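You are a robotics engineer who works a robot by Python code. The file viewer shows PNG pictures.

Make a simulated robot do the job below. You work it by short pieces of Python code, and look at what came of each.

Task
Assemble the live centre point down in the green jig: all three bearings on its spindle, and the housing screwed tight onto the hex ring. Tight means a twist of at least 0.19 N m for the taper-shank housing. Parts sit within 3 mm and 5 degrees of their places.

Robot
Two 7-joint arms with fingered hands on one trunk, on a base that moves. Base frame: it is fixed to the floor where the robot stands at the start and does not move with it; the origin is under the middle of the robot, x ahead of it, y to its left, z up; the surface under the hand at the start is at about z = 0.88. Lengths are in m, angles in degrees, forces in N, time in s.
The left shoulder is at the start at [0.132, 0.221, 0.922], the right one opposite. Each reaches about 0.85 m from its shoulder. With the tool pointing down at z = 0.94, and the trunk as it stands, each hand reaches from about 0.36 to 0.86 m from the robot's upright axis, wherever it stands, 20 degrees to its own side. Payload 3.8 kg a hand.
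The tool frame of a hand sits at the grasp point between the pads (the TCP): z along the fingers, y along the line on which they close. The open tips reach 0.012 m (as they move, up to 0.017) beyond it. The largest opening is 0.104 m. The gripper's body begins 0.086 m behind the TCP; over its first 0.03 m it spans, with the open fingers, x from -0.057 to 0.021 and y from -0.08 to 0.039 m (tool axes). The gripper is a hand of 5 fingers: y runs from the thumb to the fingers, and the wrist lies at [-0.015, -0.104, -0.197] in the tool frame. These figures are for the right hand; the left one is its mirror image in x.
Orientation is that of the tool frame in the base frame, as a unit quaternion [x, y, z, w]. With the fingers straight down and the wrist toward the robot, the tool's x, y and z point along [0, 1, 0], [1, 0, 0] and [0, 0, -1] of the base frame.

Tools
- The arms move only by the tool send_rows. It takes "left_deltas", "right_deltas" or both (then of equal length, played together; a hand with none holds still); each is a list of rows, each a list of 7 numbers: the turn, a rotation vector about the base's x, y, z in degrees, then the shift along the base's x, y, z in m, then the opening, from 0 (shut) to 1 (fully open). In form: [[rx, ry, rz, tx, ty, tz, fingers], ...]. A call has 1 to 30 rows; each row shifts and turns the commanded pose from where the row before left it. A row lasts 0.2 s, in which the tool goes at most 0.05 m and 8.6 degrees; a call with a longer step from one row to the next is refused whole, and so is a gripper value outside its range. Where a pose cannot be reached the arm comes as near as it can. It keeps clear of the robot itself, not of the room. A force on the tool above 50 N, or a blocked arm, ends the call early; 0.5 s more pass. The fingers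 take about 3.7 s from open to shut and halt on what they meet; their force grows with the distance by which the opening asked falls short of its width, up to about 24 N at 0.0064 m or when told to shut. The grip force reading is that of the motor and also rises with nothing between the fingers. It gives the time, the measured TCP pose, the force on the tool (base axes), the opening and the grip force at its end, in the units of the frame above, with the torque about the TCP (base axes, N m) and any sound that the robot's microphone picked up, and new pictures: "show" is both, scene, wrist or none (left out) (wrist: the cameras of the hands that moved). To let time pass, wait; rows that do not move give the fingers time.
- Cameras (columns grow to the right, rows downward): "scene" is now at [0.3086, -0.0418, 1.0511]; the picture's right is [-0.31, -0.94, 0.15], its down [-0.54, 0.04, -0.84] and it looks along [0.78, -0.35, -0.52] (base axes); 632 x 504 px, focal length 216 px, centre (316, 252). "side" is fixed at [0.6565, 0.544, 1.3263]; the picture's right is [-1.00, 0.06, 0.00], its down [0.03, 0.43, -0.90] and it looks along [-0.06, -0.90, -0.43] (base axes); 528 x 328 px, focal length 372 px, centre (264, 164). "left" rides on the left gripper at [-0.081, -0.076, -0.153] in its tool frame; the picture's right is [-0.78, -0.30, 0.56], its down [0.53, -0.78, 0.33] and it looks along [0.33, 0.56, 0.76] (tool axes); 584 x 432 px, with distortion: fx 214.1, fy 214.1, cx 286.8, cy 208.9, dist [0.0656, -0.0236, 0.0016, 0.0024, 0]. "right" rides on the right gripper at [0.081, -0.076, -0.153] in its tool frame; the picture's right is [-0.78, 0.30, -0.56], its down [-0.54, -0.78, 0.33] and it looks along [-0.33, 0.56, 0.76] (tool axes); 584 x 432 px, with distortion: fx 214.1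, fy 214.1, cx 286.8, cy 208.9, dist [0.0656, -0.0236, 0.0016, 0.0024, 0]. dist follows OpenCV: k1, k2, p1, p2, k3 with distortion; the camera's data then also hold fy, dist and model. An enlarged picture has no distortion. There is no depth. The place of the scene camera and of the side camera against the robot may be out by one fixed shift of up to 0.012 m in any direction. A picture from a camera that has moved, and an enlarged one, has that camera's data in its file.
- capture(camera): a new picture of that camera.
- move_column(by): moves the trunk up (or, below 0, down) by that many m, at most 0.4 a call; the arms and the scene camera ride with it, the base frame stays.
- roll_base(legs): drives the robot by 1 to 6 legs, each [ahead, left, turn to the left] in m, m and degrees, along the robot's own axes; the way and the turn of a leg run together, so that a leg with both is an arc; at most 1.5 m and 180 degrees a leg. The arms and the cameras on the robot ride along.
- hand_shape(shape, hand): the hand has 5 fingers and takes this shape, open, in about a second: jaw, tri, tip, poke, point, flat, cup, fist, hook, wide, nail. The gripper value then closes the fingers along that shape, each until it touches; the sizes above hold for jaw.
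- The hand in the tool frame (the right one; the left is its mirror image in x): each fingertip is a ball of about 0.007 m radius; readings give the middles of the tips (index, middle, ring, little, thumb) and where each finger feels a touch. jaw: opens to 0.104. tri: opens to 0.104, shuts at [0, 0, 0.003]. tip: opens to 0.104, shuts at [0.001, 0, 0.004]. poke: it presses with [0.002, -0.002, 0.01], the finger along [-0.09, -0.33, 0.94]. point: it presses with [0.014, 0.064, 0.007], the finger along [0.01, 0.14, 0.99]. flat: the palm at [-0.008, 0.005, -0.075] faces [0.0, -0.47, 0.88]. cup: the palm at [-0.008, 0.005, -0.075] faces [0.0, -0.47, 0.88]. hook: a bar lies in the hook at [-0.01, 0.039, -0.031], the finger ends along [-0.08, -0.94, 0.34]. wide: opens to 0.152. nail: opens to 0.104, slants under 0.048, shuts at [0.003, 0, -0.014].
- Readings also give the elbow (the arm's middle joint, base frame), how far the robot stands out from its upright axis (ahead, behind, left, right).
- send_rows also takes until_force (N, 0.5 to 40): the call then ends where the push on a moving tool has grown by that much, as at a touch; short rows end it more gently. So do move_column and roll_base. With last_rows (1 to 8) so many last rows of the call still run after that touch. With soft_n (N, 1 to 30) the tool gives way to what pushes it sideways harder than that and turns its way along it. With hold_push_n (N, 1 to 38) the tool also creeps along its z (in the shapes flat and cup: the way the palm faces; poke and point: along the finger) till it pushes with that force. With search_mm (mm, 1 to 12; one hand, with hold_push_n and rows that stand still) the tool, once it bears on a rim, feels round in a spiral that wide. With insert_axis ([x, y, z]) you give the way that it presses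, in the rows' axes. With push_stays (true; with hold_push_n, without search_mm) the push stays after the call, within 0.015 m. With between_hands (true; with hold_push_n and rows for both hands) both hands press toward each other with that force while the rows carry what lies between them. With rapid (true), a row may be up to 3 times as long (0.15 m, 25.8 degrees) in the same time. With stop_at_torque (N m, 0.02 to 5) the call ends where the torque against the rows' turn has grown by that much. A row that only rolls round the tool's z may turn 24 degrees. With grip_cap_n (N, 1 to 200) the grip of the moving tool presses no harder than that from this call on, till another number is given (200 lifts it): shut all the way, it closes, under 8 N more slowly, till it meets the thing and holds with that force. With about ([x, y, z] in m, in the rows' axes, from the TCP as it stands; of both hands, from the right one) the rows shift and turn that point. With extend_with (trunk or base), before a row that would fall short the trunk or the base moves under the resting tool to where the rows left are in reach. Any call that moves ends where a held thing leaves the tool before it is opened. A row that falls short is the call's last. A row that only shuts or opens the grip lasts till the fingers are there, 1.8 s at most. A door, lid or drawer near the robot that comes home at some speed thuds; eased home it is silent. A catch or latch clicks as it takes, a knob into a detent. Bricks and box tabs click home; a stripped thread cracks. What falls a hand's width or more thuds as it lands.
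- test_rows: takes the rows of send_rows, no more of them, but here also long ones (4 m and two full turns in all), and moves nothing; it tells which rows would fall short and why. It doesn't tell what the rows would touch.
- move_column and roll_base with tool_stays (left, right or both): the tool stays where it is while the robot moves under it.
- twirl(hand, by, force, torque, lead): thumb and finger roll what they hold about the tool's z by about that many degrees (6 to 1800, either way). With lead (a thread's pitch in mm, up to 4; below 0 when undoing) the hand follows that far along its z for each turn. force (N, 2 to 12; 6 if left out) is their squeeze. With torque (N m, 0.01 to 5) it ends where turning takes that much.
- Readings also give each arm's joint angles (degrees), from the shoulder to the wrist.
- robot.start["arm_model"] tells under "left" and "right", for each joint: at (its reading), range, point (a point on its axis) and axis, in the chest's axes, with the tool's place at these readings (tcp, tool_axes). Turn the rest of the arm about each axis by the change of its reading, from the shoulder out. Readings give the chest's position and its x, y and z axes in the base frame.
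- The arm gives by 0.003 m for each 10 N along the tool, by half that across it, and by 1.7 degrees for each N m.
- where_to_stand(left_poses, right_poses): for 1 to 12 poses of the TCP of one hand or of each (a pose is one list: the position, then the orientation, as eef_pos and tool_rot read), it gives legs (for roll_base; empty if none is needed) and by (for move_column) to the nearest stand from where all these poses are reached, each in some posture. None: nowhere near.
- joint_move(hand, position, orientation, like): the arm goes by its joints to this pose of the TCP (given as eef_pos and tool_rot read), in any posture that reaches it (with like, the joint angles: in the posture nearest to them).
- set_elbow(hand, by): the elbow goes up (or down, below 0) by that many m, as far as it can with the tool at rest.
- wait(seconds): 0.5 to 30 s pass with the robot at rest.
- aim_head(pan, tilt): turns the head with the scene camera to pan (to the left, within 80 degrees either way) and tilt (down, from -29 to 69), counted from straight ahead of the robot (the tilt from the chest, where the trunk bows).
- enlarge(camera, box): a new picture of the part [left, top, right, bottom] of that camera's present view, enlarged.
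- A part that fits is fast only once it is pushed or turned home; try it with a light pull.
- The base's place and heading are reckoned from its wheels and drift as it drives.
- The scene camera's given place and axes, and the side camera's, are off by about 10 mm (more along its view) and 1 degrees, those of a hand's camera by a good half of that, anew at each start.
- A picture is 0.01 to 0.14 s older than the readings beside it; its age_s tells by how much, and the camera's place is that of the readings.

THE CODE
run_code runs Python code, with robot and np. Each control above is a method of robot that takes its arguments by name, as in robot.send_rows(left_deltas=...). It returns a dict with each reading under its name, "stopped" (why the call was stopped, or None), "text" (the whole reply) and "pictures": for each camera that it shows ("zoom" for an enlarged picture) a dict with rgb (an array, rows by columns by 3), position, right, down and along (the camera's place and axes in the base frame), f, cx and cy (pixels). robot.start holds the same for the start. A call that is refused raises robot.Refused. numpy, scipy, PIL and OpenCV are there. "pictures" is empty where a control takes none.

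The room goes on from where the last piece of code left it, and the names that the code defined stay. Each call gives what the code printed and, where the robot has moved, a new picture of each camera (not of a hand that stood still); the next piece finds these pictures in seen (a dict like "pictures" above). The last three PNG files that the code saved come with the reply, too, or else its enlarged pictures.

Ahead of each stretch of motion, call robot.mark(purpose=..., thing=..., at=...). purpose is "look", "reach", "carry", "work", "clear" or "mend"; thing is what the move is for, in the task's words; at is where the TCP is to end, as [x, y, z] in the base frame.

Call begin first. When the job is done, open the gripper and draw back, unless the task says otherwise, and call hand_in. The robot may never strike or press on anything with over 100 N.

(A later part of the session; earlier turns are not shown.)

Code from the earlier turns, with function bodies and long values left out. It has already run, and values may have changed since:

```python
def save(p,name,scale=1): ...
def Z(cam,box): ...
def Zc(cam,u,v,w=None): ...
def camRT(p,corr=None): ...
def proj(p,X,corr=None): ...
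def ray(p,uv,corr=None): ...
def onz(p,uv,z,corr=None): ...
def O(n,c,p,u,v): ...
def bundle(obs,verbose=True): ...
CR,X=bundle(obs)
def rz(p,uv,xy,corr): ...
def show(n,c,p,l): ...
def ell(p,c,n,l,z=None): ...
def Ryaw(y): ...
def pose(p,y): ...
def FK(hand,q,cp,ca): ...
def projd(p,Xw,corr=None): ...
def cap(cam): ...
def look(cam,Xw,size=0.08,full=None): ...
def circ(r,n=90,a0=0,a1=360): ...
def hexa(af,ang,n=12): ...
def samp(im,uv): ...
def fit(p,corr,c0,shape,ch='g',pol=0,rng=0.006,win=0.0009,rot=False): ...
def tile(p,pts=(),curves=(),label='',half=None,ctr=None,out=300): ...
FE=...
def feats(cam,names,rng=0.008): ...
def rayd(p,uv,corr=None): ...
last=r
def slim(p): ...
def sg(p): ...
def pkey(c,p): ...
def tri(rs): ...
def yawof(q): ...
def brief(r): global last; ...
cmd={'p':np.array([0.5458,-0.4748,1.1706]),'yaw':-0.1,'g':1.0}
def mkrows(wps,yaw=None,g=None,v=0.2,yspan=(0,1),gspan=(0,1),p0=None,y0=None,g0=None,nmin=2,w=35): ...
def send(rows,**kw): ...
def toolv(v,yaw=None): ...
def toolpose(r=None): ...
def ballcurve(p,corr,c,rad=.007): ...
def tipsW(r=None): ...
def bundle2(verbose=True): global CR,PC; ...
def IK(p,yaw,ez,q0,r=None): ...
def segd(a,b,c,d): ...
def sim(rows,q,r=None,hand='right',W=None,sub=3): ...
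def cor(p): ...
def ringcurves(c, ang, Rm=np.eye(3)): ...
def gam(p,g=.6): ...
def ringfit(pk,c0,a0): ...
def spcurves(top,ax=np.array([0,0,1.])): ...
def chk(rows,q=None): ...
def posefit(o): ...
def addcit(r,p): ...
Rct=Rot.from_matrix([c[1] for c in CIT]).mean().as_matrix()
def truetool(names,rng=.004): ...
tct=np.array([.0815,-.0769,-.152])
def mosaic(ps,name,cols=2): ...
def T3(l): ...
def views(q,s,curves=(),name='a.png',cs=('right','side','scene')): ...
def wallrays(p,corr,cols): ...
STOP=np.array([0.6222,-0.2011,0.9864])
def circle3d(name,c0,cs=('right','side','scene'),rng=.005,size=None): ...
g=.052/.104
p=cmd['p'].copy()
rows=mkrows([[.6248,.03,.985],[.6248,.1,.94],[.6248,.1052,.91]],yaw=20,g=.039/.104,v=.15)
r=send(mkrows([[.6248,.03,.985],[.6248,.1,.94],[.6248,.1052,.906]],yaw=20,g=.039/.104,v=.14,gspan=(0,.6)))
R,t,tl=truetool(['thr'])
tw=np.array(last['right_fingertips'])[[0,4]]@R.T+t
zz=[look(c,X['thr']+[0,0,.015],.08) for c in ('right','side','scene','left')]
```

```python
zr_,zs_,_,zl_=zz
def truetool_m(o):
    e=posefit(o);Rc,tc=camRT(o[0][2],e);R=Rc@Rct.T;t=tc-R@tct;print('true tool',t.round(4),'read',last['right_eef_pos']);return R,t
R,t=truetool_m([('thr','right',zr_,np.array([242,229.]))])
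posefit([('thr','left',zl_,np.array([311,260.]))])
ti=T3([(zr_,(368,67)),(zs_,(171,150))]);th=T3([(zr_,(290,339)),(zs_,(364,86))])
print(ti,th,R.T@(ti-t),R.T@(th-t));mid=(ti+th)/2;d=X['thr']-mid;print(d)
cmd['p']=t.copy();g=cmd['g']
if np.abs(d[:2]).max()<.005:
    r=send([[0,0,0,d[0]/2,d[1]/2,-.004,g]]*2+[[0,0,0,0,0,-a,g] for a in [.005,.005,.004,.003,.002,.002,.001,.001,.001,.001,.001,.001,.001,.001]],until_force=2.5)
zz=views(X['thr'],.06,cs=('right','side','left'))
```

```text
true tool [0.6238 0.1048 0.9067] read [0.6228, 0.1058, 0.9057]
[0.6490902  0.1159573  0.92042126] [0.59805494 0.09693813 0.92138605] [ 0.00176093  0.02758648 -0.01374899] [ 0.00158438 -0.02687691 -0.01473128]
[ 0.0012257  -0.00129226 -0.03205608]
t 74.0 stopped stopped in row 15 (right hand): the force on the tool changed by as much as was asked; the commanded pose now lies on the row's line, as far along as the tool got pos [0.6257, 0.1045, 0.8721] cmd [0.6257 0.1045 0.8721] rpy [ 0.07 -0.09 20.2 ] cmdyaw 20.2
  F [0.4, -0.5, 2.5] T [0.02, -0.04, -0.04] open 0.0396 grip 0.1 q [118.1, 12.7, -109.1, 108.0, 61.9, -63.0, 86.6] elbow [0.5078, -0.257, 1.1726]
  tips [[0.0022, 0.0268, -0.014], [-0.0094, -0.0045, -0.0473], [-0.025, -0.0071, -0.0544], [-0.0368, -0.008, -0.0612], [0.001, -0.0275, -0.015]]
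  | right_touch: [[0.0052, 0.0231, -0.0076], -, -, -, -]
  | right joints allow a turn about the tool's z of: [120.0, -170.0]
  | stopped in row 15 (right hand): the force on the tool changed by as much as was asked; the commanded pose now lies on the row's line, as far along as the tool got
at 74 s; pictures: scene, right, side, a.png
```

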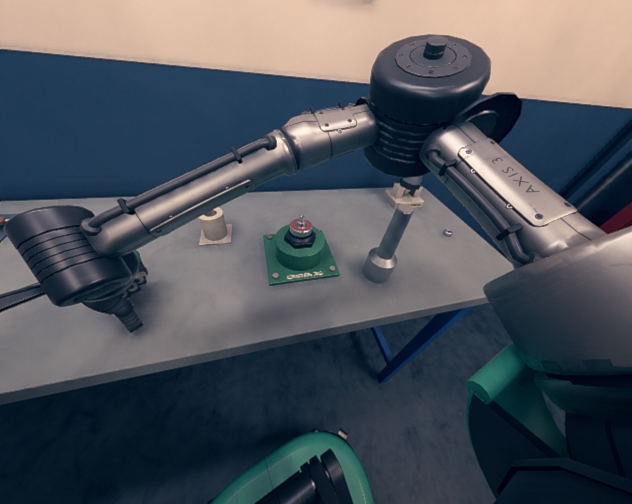

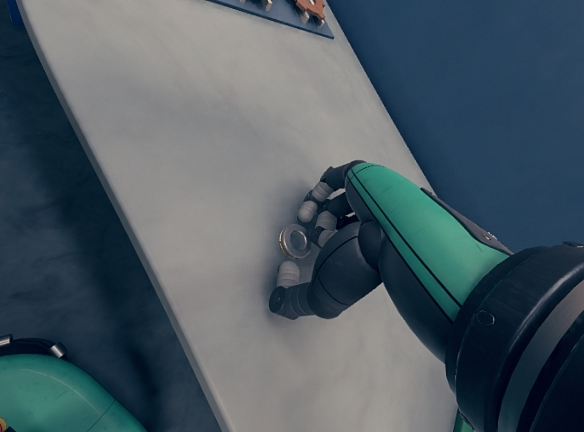

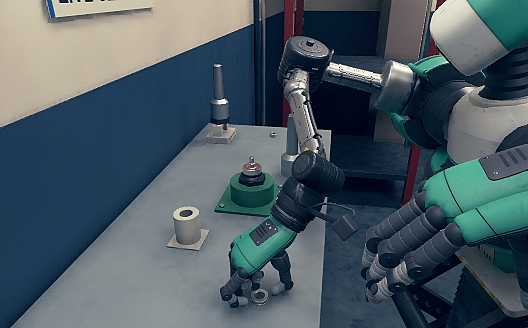

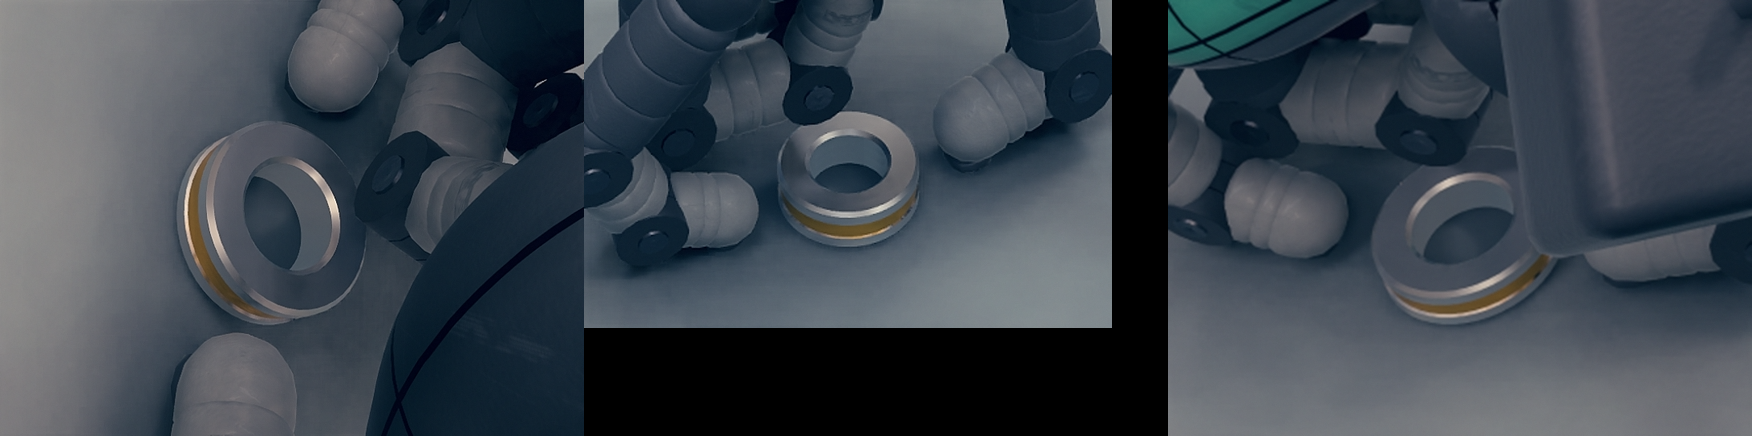

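```python
R,t=truetool_m([('thr','right',zz['right'],np.array([290,216.]))])
ti=T3([(zz['right'],(335,67)),(zz['side'],(136,210))]);th=T3([(zz['right'],(235,392)),(zz['side'],(386,126))])
a,b,c=R.T@(ti-t),R.T@(th-t),R.T@(X['thr']-t);print(a,b,c);ex=c[0]-(a[0]+b[0])/2;print('ex',ex)
if abs(ex)<.0012:
    r=send([[0,0,0,0,0,0,0]]*3,grip_cap_n=5,hold_push_n=3)
    zz=views(X['thr'],.06,cs=('right','side','left'))
```

```text
true tool [0.6268 0.1036 0.8727] read [0.6257, 0.1045, 0.8721]
[ 0.0016637   0.02592471 -0.01457895] [ 0.00241717 -0.02753381 -0.0156614 ] [ 0.00218024 -0.00128106 -0.01612275]
ex 0.00013979987238032848
t 76.2 stopped None pos [0.6253, 0.1047, 0.8717] cmd [0.6253 0.1047 0.8717] rpy [ 0.07 -0.09 20.2 ] cmdyaw 20.2
  F [-1.0, 0.3, 4.1] T [0.0, 0.0, 0.03] open 0.0234 grip 4.7 q [118.0, 12.6, -109.1, 108.0, 61.9, -63.0, 86.5] elbow [0.5055, -0.2582, 1.1713]
  tips [[0.0022, 0.0176, -0.0137], [-0.0091, -0.0033, -0.0566], [-0.0248, -0.0066, -0.0631], [-0.0365, -0.0058, -0.0696], [0.0016, -0.0201, -0.0151]]
  | right_mean force: [-0.52, -0.62, 3.9]
  | right_touch: [[0.0022, 0.0138, -0.0108], -, -, -, [0.0018, -0.0152, -0.013]]
  | right joints allow a turn about the tool's z of: [120.0, -170.0]
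at 76 s; pictures: scene, right, side, a.png
```

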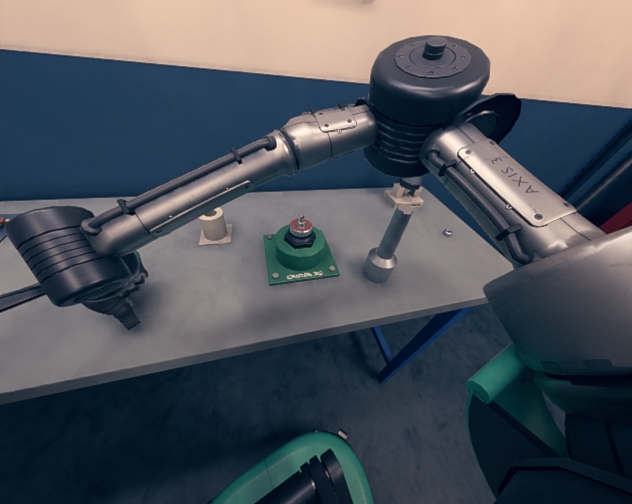

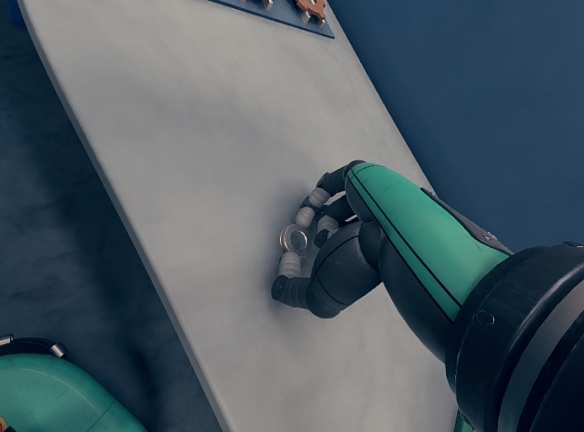

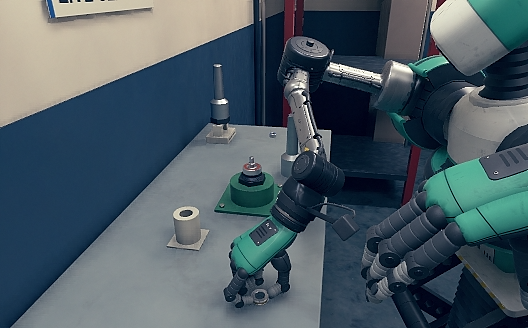

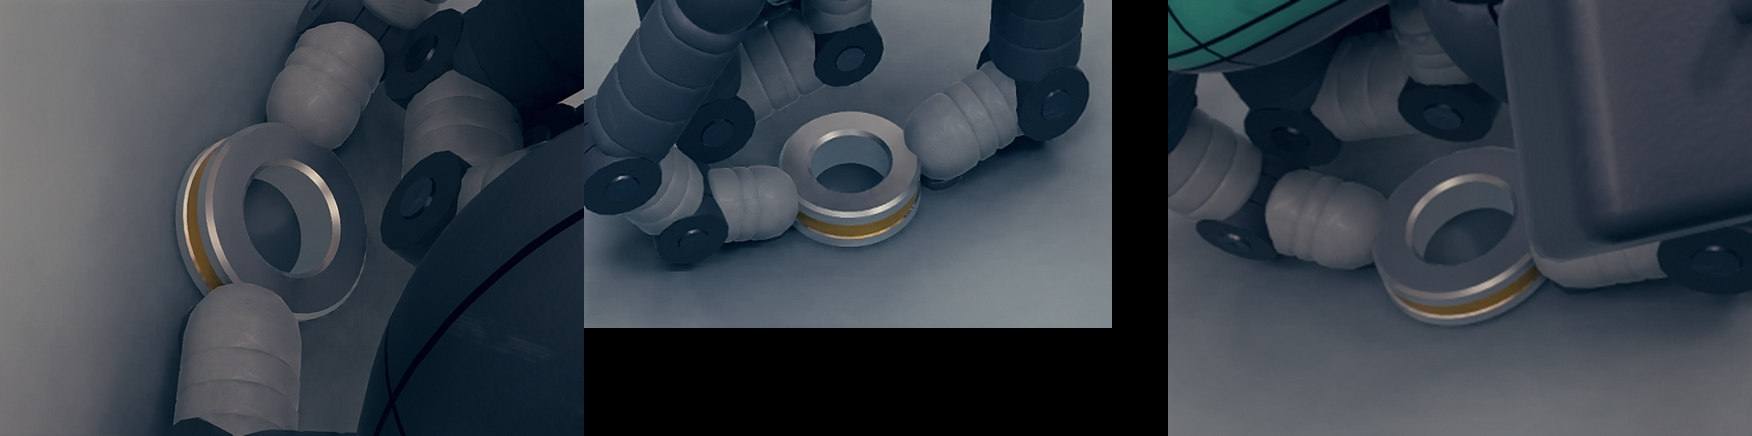

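```python
cmd['p']=np.array([0.6264,0.1038,0.8712])
hold=np.array([.0021,-.0012,-.0166])  # top centre in the tool
tg=STOP-toolv(hold,20);tg[2]=STOP[2]+.007+.0093+hold[2]
robot.mark(purpose='carry',thing='thrust bearing',at=[float(tg[0]),float(tg[1]),0.956])
r=send([[0,0,0,0,0,d,0] for d in (.004,.008,.008)])
zz=views(X['thr']+[0,0,.02],.06,cs=('right','side','left'),name='b.png')
def touching(r): return r['text'].count('right_touch')>0 and r['stopped'] is None
if touching(r) and r['right_opening']>.021:
    p=cmd['p'].copy()
    r=send(mkrows([p+[0,-.003,.03],[.624,-.02,.985],[.624,-.16,1.002],tg],v=.14))
    R,t,tl=truetool(['A','B'])
    c=t+R@hold;print(c)
    zz=views(c,.05,[circ(.0134)[0]+c,circ(.0042)[0]+STOP])
```

```text
t 77.2 stopped None pos [0.6256, 0.1048, 0.8903] cmd [0.6264 0.1038 0.8912] rpy [ 0.07 -0.09 20.2 ] cmdyaw 20.2
  F [-0.3, -0.5, -0.2] T [0.02, 0.0, 0.02] open 0.0233 grip 5.1 q [119.4, 13.3, -107.2, 108.2, 64.4, -64.2, 84.8] elbow [0.5074, -0.2615, 1.1788]
  tips [[0.0022, 0.0176, -0.0137], [-0.0091, -0.0033, -0.0566], [-0.0249, -0.0059, -0.0641], [-0.0365, -0.0058, -0.0696], [0.0034, -0.0193, -0.0142]]
  | right_touch: [[0.0024, 0.0142, -0.0141], -, -, -, [0.0015, -0.0143, -0.0138]]
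  | right joints allow a turn about the tool's z of: [120.0, -170.0]
t 81.1 stopped None pos [0.6222, -0.2016, 0.9876] cmd [ 0.624  -0.2027  0.9861] rpy [ 0.07 -0.09 20.2 ] cmdyaw 20.2
  F [0.3, -0.2, 0.3] T [-0.01, -0.02, -0.01] open 0.0228 grip 5.1 q [129.6, 76.2, -102.8, 130.0, 83.2, -66.3, 36.9] elbow [0.3157, -0.5002, 1.1399]
  tips [[0.003, 0.0184, -0.0135], [-0.0091, -0.0033, -0.0566], [-0.0255, -0.0054, -0.0637], [-0.0365, -0.0058, -0.0696], [0.0025, -0.0198, -0.0151]]
  | right_touch: [[0.002, 0.0135, -0.0127], -, -, -, [0.0013, -0.0147, -0.0141]]
  | right joints allow a turn about the tool's z of: [150.0, -200.0]
right A d [1.07 0.71] dr -0.07 rot 0.00 q 1.00
right B d [1.02 0.73] dr -0.06 rot 0.00 q 1.00
true tool [ 0.6224 -0.2021  0.9869] [ 0.09  0.09 20.18] read [0.6222, -0.2016, 0.9876] cmd [ 0.624  -0.2027  0.9861]
[ 0.6205874 -0.2005792  1.0034592]
at 81 s; pictures: scene, right, side, b.png, a.png
```

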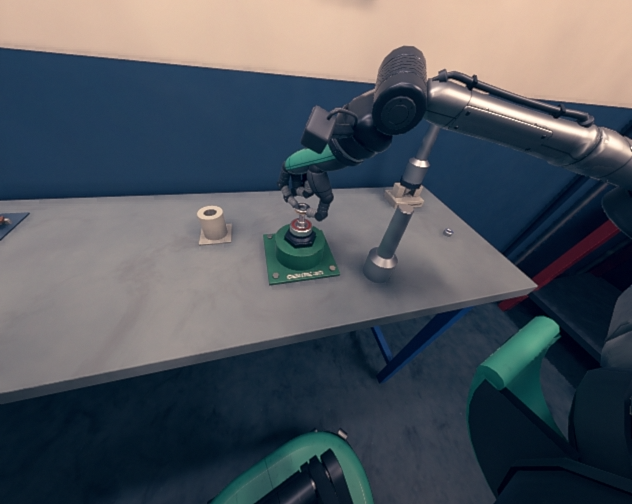

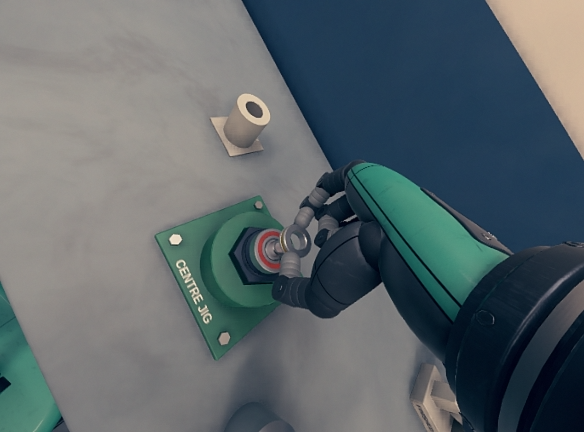

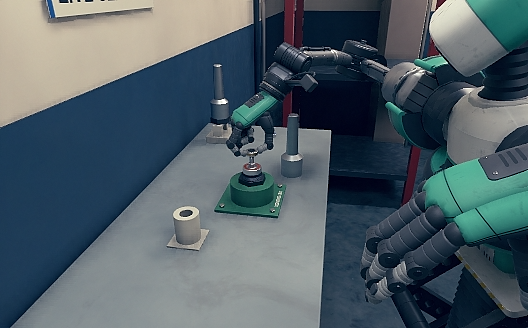

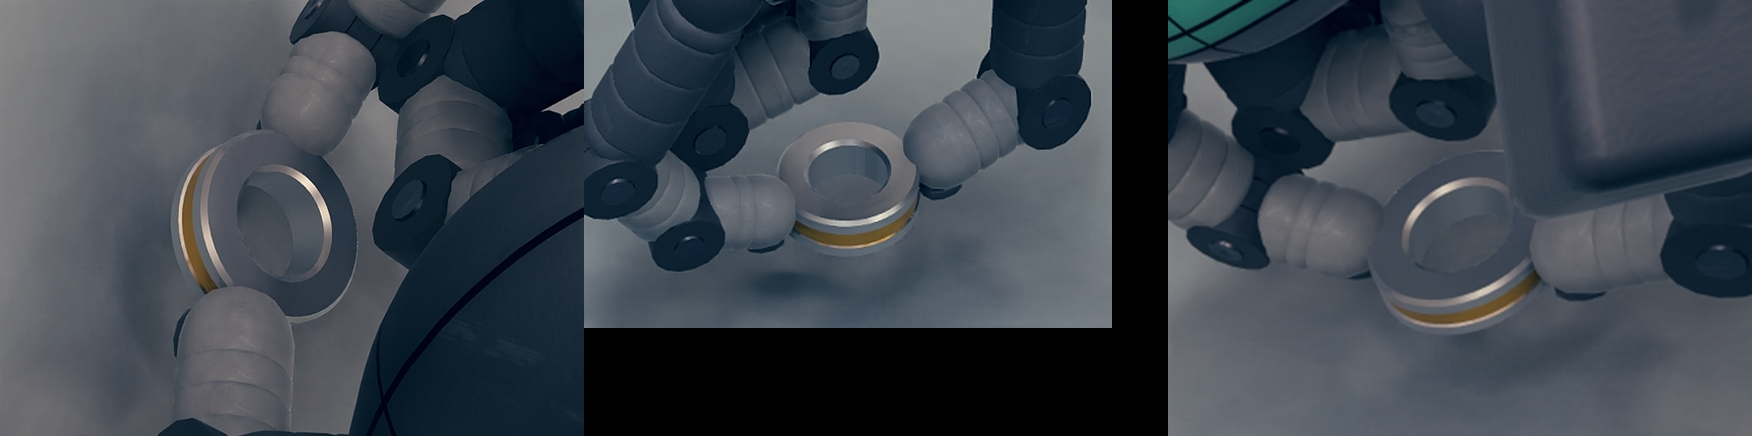

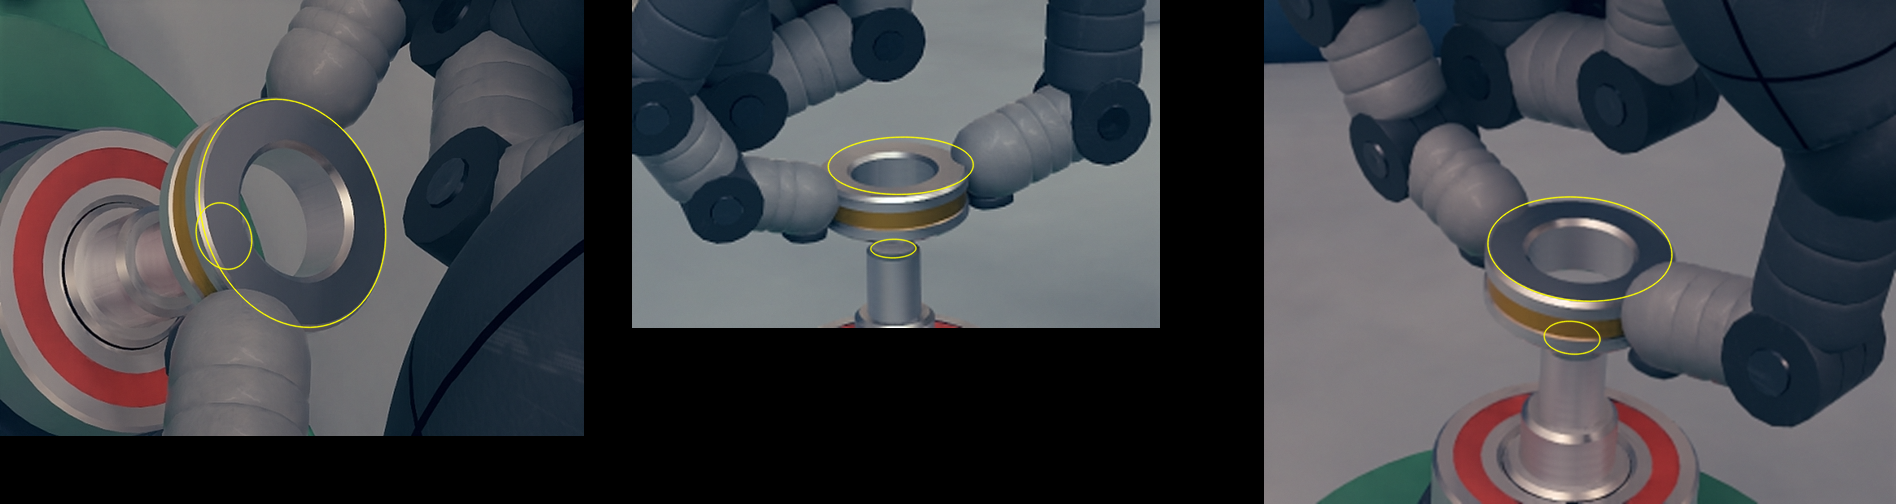

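```python
c=T3([(zz['right'],(297,213)),(zz['side'],(261,170)),(zz['scene'],(317,250))]);print(c)
FE['thr_in']=(circ(.0086),'g',0,.045)
c2,Rm=circle3d('thr_in',c,rng=.0004)
hold=R.T@(c-t);AXp=np.array([.6221,-.2012,0]);d=(AXp-c)*[1,1,0];print(d)
p=cmd['p'].copy();dz=c[2]-0.9728+.002
r=send(mkrows([p+d+[0,0,-.007],p+d+[0,0,-dz]],v=.018),until_force=3)
R,t,tl=truetool(['A','B']);c=t+R@hold;print(c)
zz=views(c,.05,[circ(.0134)[0]+AXp+[0,0,.9728],circ(.0042)[0]+STOP],name='b.png')
```

```text
[ 0.62185008 -0.2014436   1.002047  ]
thr_in centre [ 0.622  -0.2014  1.0022] tilt rx,ry [-0.3  0.9] r 0.0083 inl 0.65
[ 0.00024992  0.0002436  -0.        ]
t 84.3 stopped stopped in row 12 (right hand): the force on the tool changed by as much as was asked; the commanded pose now lies on the row's line, as far along as the tool got pos [0.6224, -0.202, 0.9575] cmd [ 0.6224 -0.202   0.9575] rpy [ 0.07 -0.09 20.2 ] cmdyaw 20.2
  F [0.8, -0.4, 1.5] T [-0.01, -0.02, -0.03] open 0.0231 grip 4.9 q [127.9, 76.8, -106.9, 131.3, 78.4, -62.5, 38.5] elbow [0.3122, -0.4984, 1.1342]
  tips [[0.003, 0.0184, -0.0135], [-0.0091, -0.0033, -0.0566], [-0.0255, -0.0054, -0.0637], [-0.0365, -0.0058, -0.0696], [0.0025, -0.0198, -0.0151]]
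  | right_touch: [[0.0025, 0.0128, -0.0123], -, -, -, [0.0027, -0.0151, -0.0146]]
  | right joints allow a turn about the tool's z of: [150.0, -200.0]
  | stopped in row 12 (right hand): the force on the tool changed by as much as was asked; the commanded pose now lies on the row's line, as far along as the tool got
right A d [0.86 0.39] dr -0.10 rot 0.00 q 1.00
right B d [1.02 0.91] dr -0.08 rot 0.00 q 1.00
true tool [ 0.623  -0.202   0.9568] [ 0.06  0.16 20.15] read [0.6224, -0.202, 0.9575] cmd [ 0.6224 -0.202   0.9575]
[ 0.62243292 -0.20131173  0.97197052]
at 84 s; pictures: scene, right, side, a.png, b.png
```

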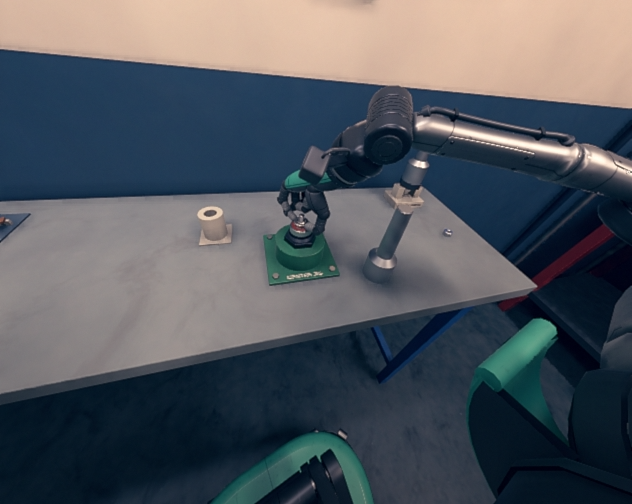

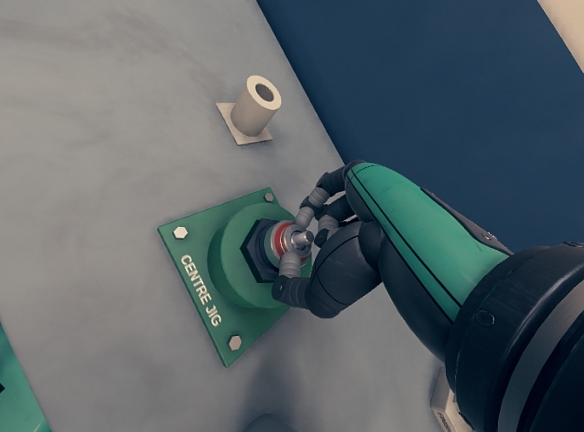

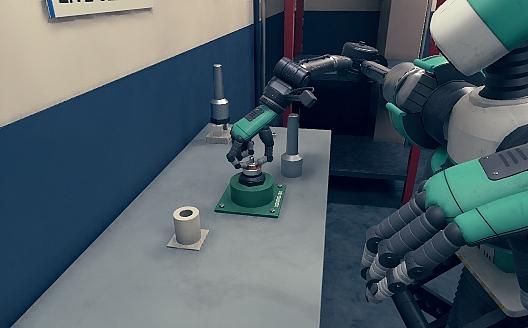

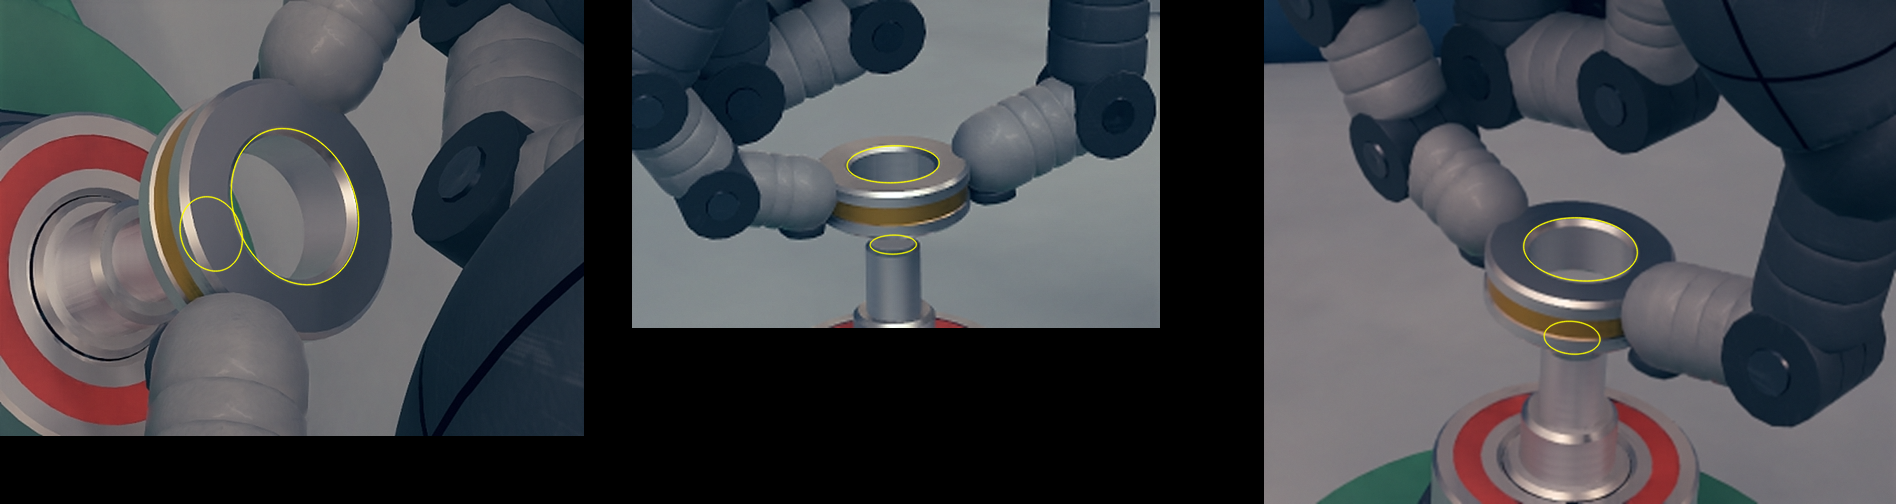

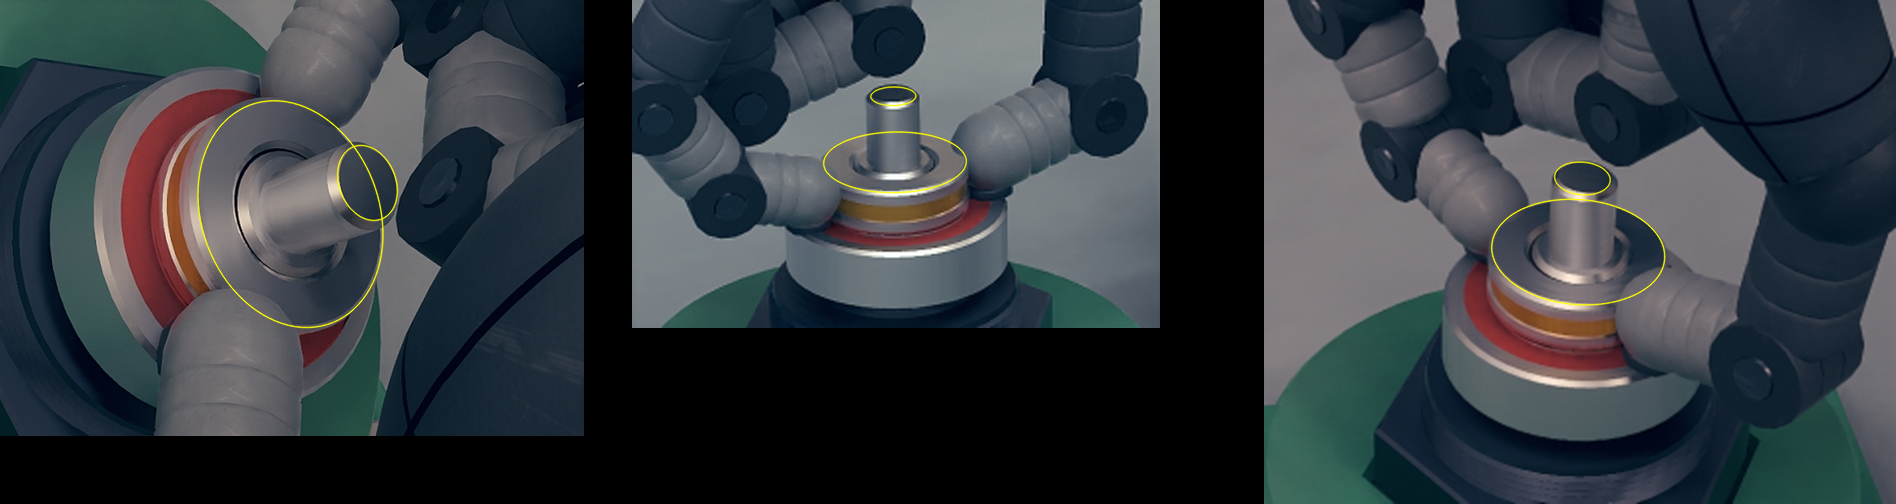

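```python
cmd['p']=t.copy();p=t.copy();g=.035/.104
e=toolv([.001,0,0])
pre=[[0,0,0,0,0,.0004,g],[0,0,0,0,0,.0012,g],[0,0,0,e[0],e[1],.004,g]]
p1=p+np.array(pre)[:,3:6].sum(0)
for y in (-15,):
    tg=X['blue']-toolv([.002,-.0006,0],y);tg[2]=.897
    rows=pre+mkrows([p1+[0,0,.035],[.63,-.29,1.005],[.615,-.45,.98],[.548,-.582,.935],tg+[0,0,.014],tg],yaw=y,p0=p1,g0=g,v=.17,yspan=(.1,.9))
    print(len(rows),robot.test_rows(right_deltas=rows+[[0,0,0,0,0,-.026,g]])['text']);chk(rows+[[0,0,0,0,0,-.026,g]])
```

```text
22 every row is in reach
right fingertips at the last pose, as now bent (base frame): [[0.556, -0.598, 0.886], [0.533, -0.604, 0.929], [0.527, -0.619, 0.936], [0.522, -0.631, 0.941], [0.519, -0.589, 0.887]]
[ 0.622 -0.202  0.958] [ 128.   77. -107.  131.   78.  -63.   38.] [ 0.312 -0.499  1.133] fore 0.117 elb 0.189
[ 0.622 -0.202  0.959] [ 128.   77. -107.  131.   79.  -63.   38.] [ 0.312 -0.499  1.134] fore 0.118 elb 0.189
[ 0.621 -0.201  0.963] [ 128.   77. -106.  131.   79.  -63.   38.] [ 0.313 -0.499  1.135] fore 0.121 elb 0.19
[ 0.621 -0.201  0.968] [ 129.   76. -106.  131.   80.  -64.   38.] [ 0.313 -0.499  1.136] fore 0.125 elb 0.192
[ 0.621 -0.201  0.983] [ 130.   76. -105.  130.   82.  -65.   37.] [ 0.314 -0.498  1.14 ] fore 0.137 elb 0.196
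[ 0.621 -0.201  0.998] [ 132.   75. -103.  129.   85.  -67.   37.] [ 0.315 -0.497  1.144] fore 0.149 elb 0.2
[ 0.623 -0.215  1.002] [ 132.   77. -103.  129.   85.  -68.   35.] [ 0.307 -0.5    1.141] fore 0.152 elb 0.206
[ 0.627 -0.255  1.005] [ 133.   82. -103.  127.   86.  -69.   31.] [ 0.286 -0.507  1.129] fore 0.154 elb 0.221
[ 0.629 -0.294  1.006] [ 133.   86. -103.  125.   86.  -71.   27.] [ 0.267 -0.511  1.118] fore 0.157 elb 0.235
[ 0.628 -0.326  1.004] [ 133.   90. -103.  123.   85.  -72.   25.] [ 0.252 -0.514  1.108] fore 0.162 elb 0.247
[ 0.625 -0.359  1.   ] [ 133.   94. -103.  121.   85.  -72.   22.] [ 0.236 -0.515  1.099] fore 0.167 elb 0.259
[ 0.622 -0.392  0.994] [ 133.   97. -103.  120.   84.  -72.   20.] [ 0.222 -0.515  1.09 ] fore 0.175 elb 0.271
[ 0.618 -0.424  0.987] [ 133.  100. -103.  118.   83.  -72.   18.] [ 0.209 -0.514  1.082] fore 0.184 elb 0.283
[ 0.613 -0.454  0.98 ] [ 132.  102. -104.  115.   82.  -72.   16.] [ 0.198 -0.513  1.075] fore 0.196 elb 0.293
[ 0.603 -0.485  0.973] [ 132.  105. -103.  113.   81.  -72.   14.] [ 0.185 -0.511  1.068] fore 0.211 elb 0.306
[ 0.588 -0.516  0.966] [ 132.  109. -103.  112.   80.  -72.   11.] [ 0.17  -0.507  1.059] fore 0.229 elb 0.321
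[ 0.571 -0.545  0.956] [ 132.  112. -102.  110.   79.  -72.    9.] [ 0.155 -0.503  1.051] fore 0.247 elb 0.335
[ 0.555 -0.57   0.944] [ 131.  115. -103.  109.   78.  -71.    8.] [ 0.141 -0.498  1.044] fore 0.263 elb 0.348
[ 0.543 -0.587  0.931] [ 131.  118. -103.  108.   78.  -70.    5.] [ 0.132 -0.493  1.039] fore 0.274 elb 0.358
[ 0.537 -0.596  0.914] [ 131.  119. -105.  107.   78.  -67.    3.] [ 0.125 -0.49   1.035] fore 0.279 elb 0.363
[ 0.536 -0.596  0.902] [ 130.  120. -107.  107.   77.  -66.    3.] [ 0.123 -0.489  1.034] fore 0.277 elb 0.364
[ 0.536 -0.596  0.898] [ 130.  120. -107.  107.   77.  -65.    3.] [ 0.123 -0.489  1.033] fore 0.276 elb 0.364
[ 0.536 -0.596  0.872] [ 130.  121. -111.  107.   76.  -61.    3.] [ 0.119 -0.487  1.031] fore 0.272 elb 0.365
at 84 s; pictures: scene, side
```

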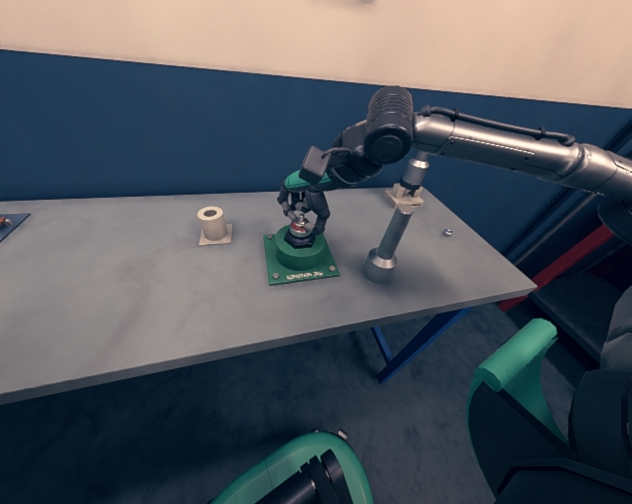

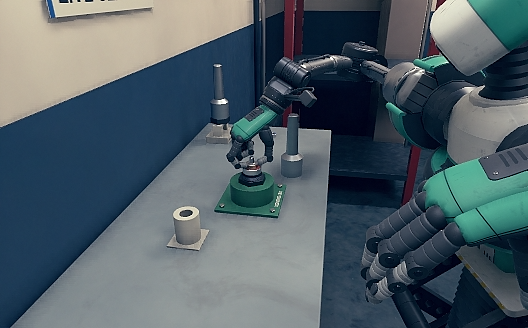

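```python
robot.mark(purpose='clear',thing='thrust bearing',at=p1.tolist())
r=send(pre)
if r['right_opening']>.03 and not r['stopped']:
    robot.mark(purpose='reach',thing='small blue bearing',at=[float(tg[0]),float(tg[1]),0.872])
    r=send(rows[3:])
    R,t,tl=truetool(['blue'])
    tw=np.array(last['right_fingertips'])[[0,4]]@R.T+t
    zz={c:look(c,X['blue']+[0,0,.01],.06) for c in ('right','side','scene')}
    mosaic([tile(z,curves=[ballcurve(z,cor(z),a) for a in tw]) for z in zz.values() if z],'a.png',3)
_=views(STOP-[0,0,.018],.05,[circ(.0134)[0]+AXp+[0,0,.9728],circ(.0042)[0]+STOP],name='b.png',cs=('side','scene'))
```

```text
t 86.2 stopped None pos [0.6231, -0.2012, 0.9629] cmd [ 0.6226 -0.2011  0.9624] rpy [ 0.   0.  20.2] cmdyaw 20.2
  F [-0.2, 0.2, 0.4] T [-0.02, -0.02, 0.02] open 0.0346 grip 0.0 q [128.2, 76.5, -106.2, 131.1, 79.2, -63.2, 38.4] elbow [0.3143, -0.4988, 1.1366]
  tips [[0.0019, 0.0255, -0.0136], [-0.0094, -0.004, -0.0477], [-0.0248, -0.0075, -0.0559], [-0.0372, -0.0066, -0.0641], [0.002, -0.0239, -0.0147]]
  | right joints allow a turn about the tool's z of: [150.0, -200.0]
t 90.5 stopped None pos [0.538, -0.5974, 0.8959] cmd [ 0.5379 -0.5962  0.897 ] rpy [  0.18  -0.14 -14.86] cmdyaw -15.0
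  F [-0.8, -0.7, -0.5] T [-0.02, 0.01, -0.02] open 0.0347 grip 0.0 q [130.1, 119.8, -107.1, 106.8, 77.2, -64.7, 2.9] elbow [0.1221, -0.4897, 1.0307]
  tips [[0.0019, 0.0255, -0.0136], [-0.0088, -0.0048, -0.0468], [-0.0249, -0.0081, -0.0548], [-0.0365, -0.0078, -0.062], [0.002, -0.0239, -0.0147]]
  | right joints allow a turn about the tool's z of: [170.0, -160.0]
right blue d [ 1.79 -1.23] dr 0.05 rot 0.00 q 1.00
true tool [ 0.5379 -0.5963  0.8962] [  0.15  -0.09 -14.92] read [0.538, -0.5974, 0.8959] cmd [ 0.5379 -0.5962  0.897 ]
at 91 s; pictures: scene, right, side, a.png, b.png
```

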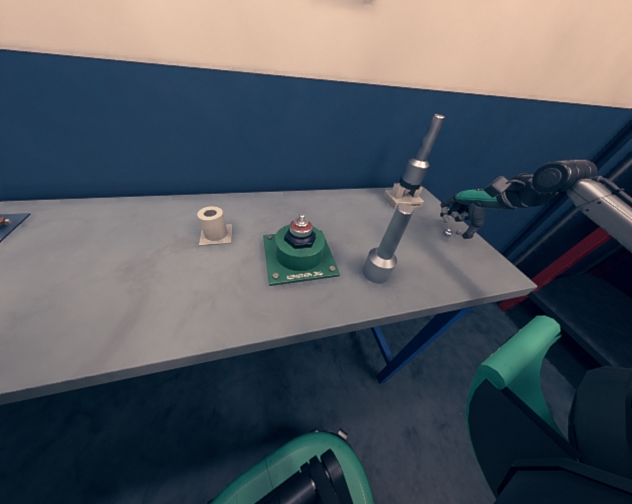

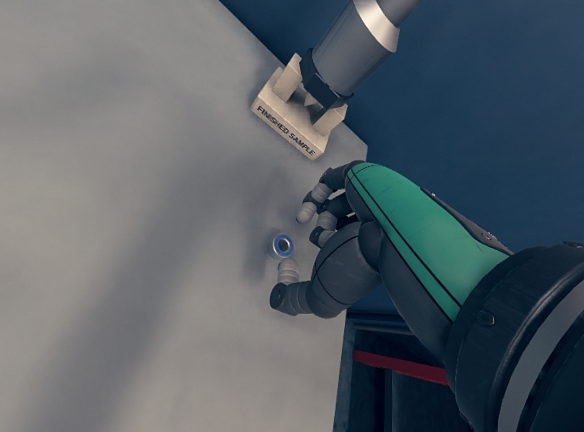

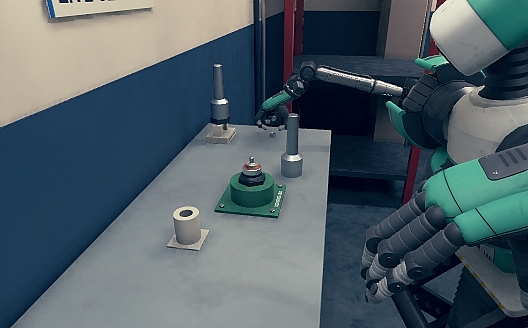

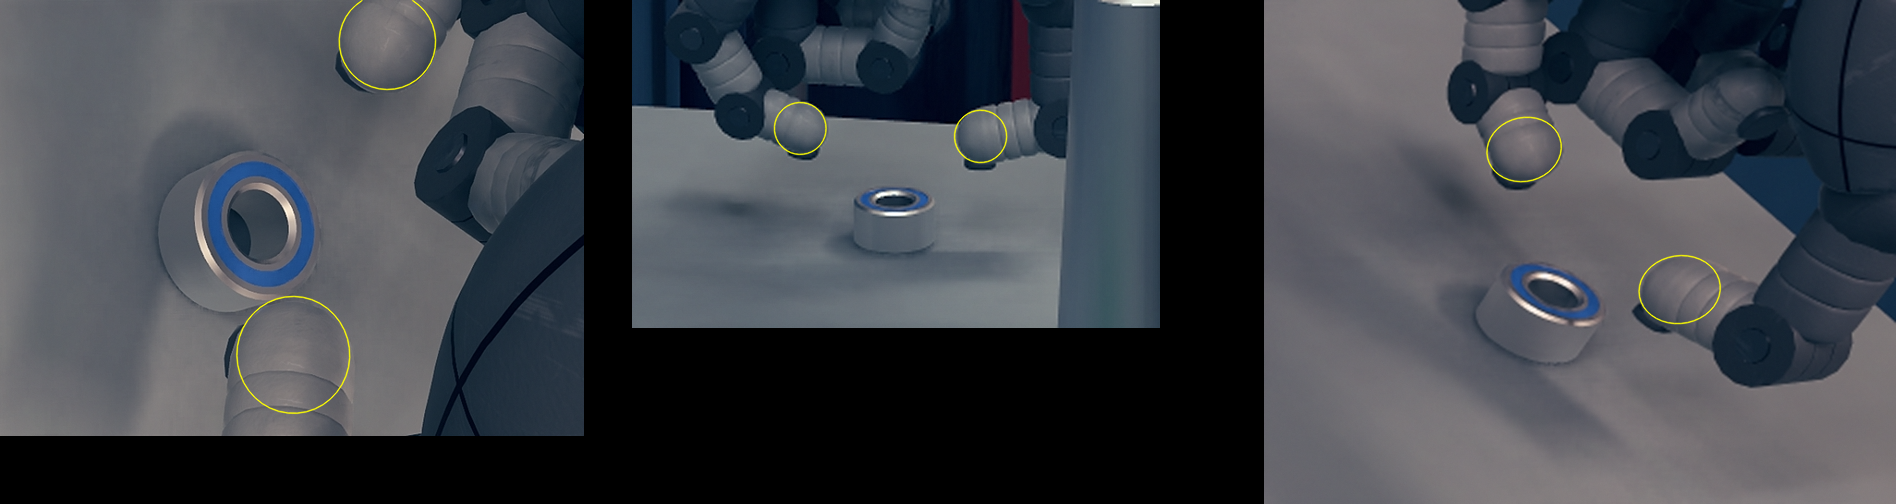

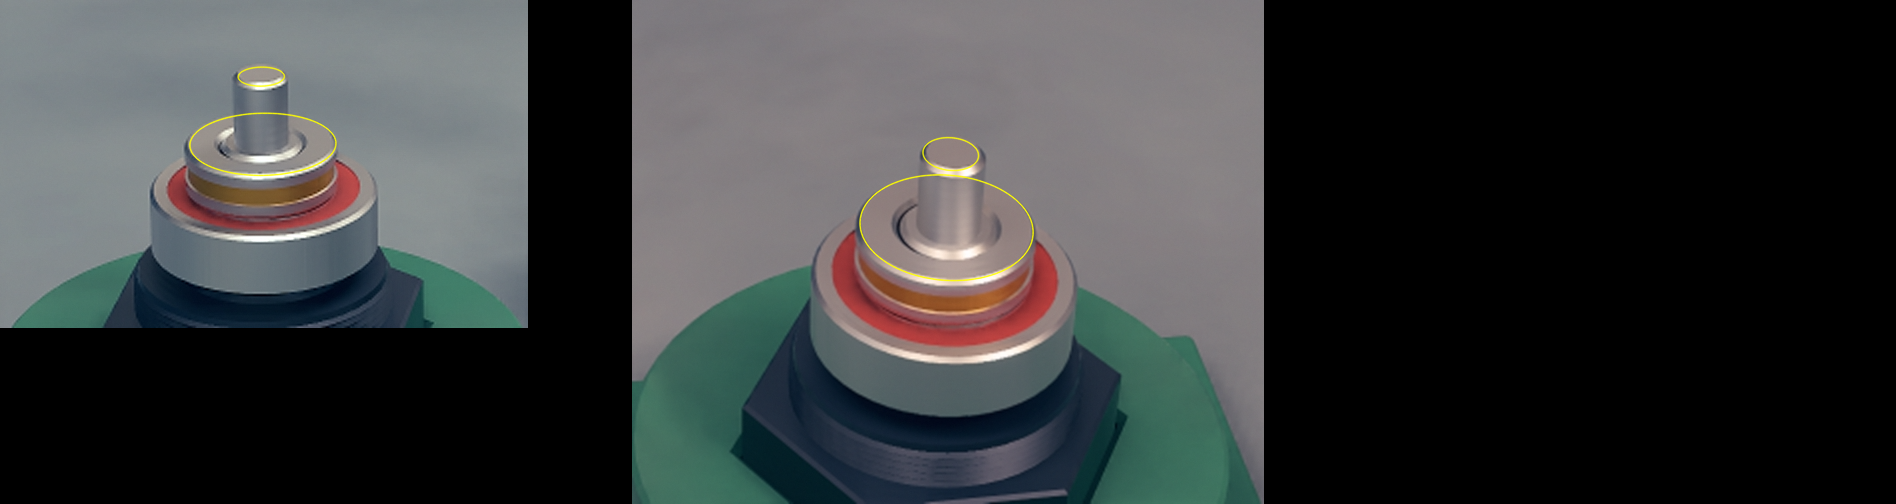

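```python
print(R.T@(X['blue']-t));cmd['p']=t.copy();g=cmd['g']
r=send([[0,0,0,0,0,-a,g] for a in [.003,.005,.005,.004,.002,.002,.001,.001,.001,.001,.001]],until_force=2.5)
R,t,tl=truetool(['blue']);hb=R.T@(X['blue']-t);print(hb)
if abs(hb[0]-.0021)<.0009:
    r=send([[0,0,0,0,0,0,0]]*3,grip_cap_n=5,hold_push_n=2)
zz=views(X['blue'],.05)
```

```text
[ 0.00216287 -0.00063893  0.00501394]
t 93.5 stopped stopped in row 11 (right hand): the force on the tool changed by as much as was asked; the commanded pose now lies on the row's line, as far along as the tool got pos [0.5391, -0.5966, 0.8734] cmd [ 0.5391 -0.5966  0.8734] rpy [  0.11  -0.23 -14.86] cmdyaw -14.86
  F [0.5, 0.2, 0.3] T [0.01, -0.02, 0.0] open 0.0348 grip 0.1 q [128.7, 120.2, -110.0, 106.5, 76.5, -60.5, 3.0] elbow [0.1206, -0.4892, 1.034]
  tips [[0.0027, 0.0238, -0.0137], [-0.0088, -0.0048, -0.0468], [-0.0249, -0.0081, -0.0548], [-0.0365, -0.0078, -0.062], [0.002, -0.0239, -0.0147]]
  | right_touch: [[0.0057, 0.0215, -0.0067], -, -, -, -]
  | right joints allow a turn about the tool's z of: [170.0, -160.0]
  | stopped in row 11 (right hand): the force on the tool changed by as much as was asked; the commanded pose now lies on the row's line, as far along as the tool got
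right blue d [ 0.39 -1.31] dr 0.00 rot 0.00 q 1.00
true tool [ 0.5389 -0.5966  0.8719] [  0.1   -0.12 -14.79] read [0.5391, -0.5966, 0.8734] cmd [ 0.5391 -0.5966  0.8734]
[ 0.00218622 -0.00166389 -0.01924258]
t 95.4 stopped None pos [0.5389, -0.5966, 0.8734] cmd [ 0.5389 -0.5966  0.8734] rpy [  0.11  -0.23 -14.95] cmdyaw -14.95
  F [-0.1, 0.3, 3.1] T [0.0, -0.05, 0.0] open 0.0165 grip 4.7 q [128.7, 120.2, -110.0, 106.5, 76.5, -60.3, 3.0] elbow [0.1204, -0.4877, 1.0323]
  tips [[0.0031, 0.0148, -0.0141], [-0.0092, -0.0043, -0.0552], [-0.025, -0.0071, -0.0615], [-0.0366, -0.0061, -0.0664], [0.0033, -0.017, -0.015]]
  | right_mean force: [-0.02, -0.17, 1.33]
  | right_touch: [[0.0032, 0.0111, -0.011], -, -, -, [0.0017, -0.011, -0.0144]]
  | right joints allow a turn about the tool's z of: [170.0, -160.0]
at 95 s; pictures: scene, right, side, a.png
```

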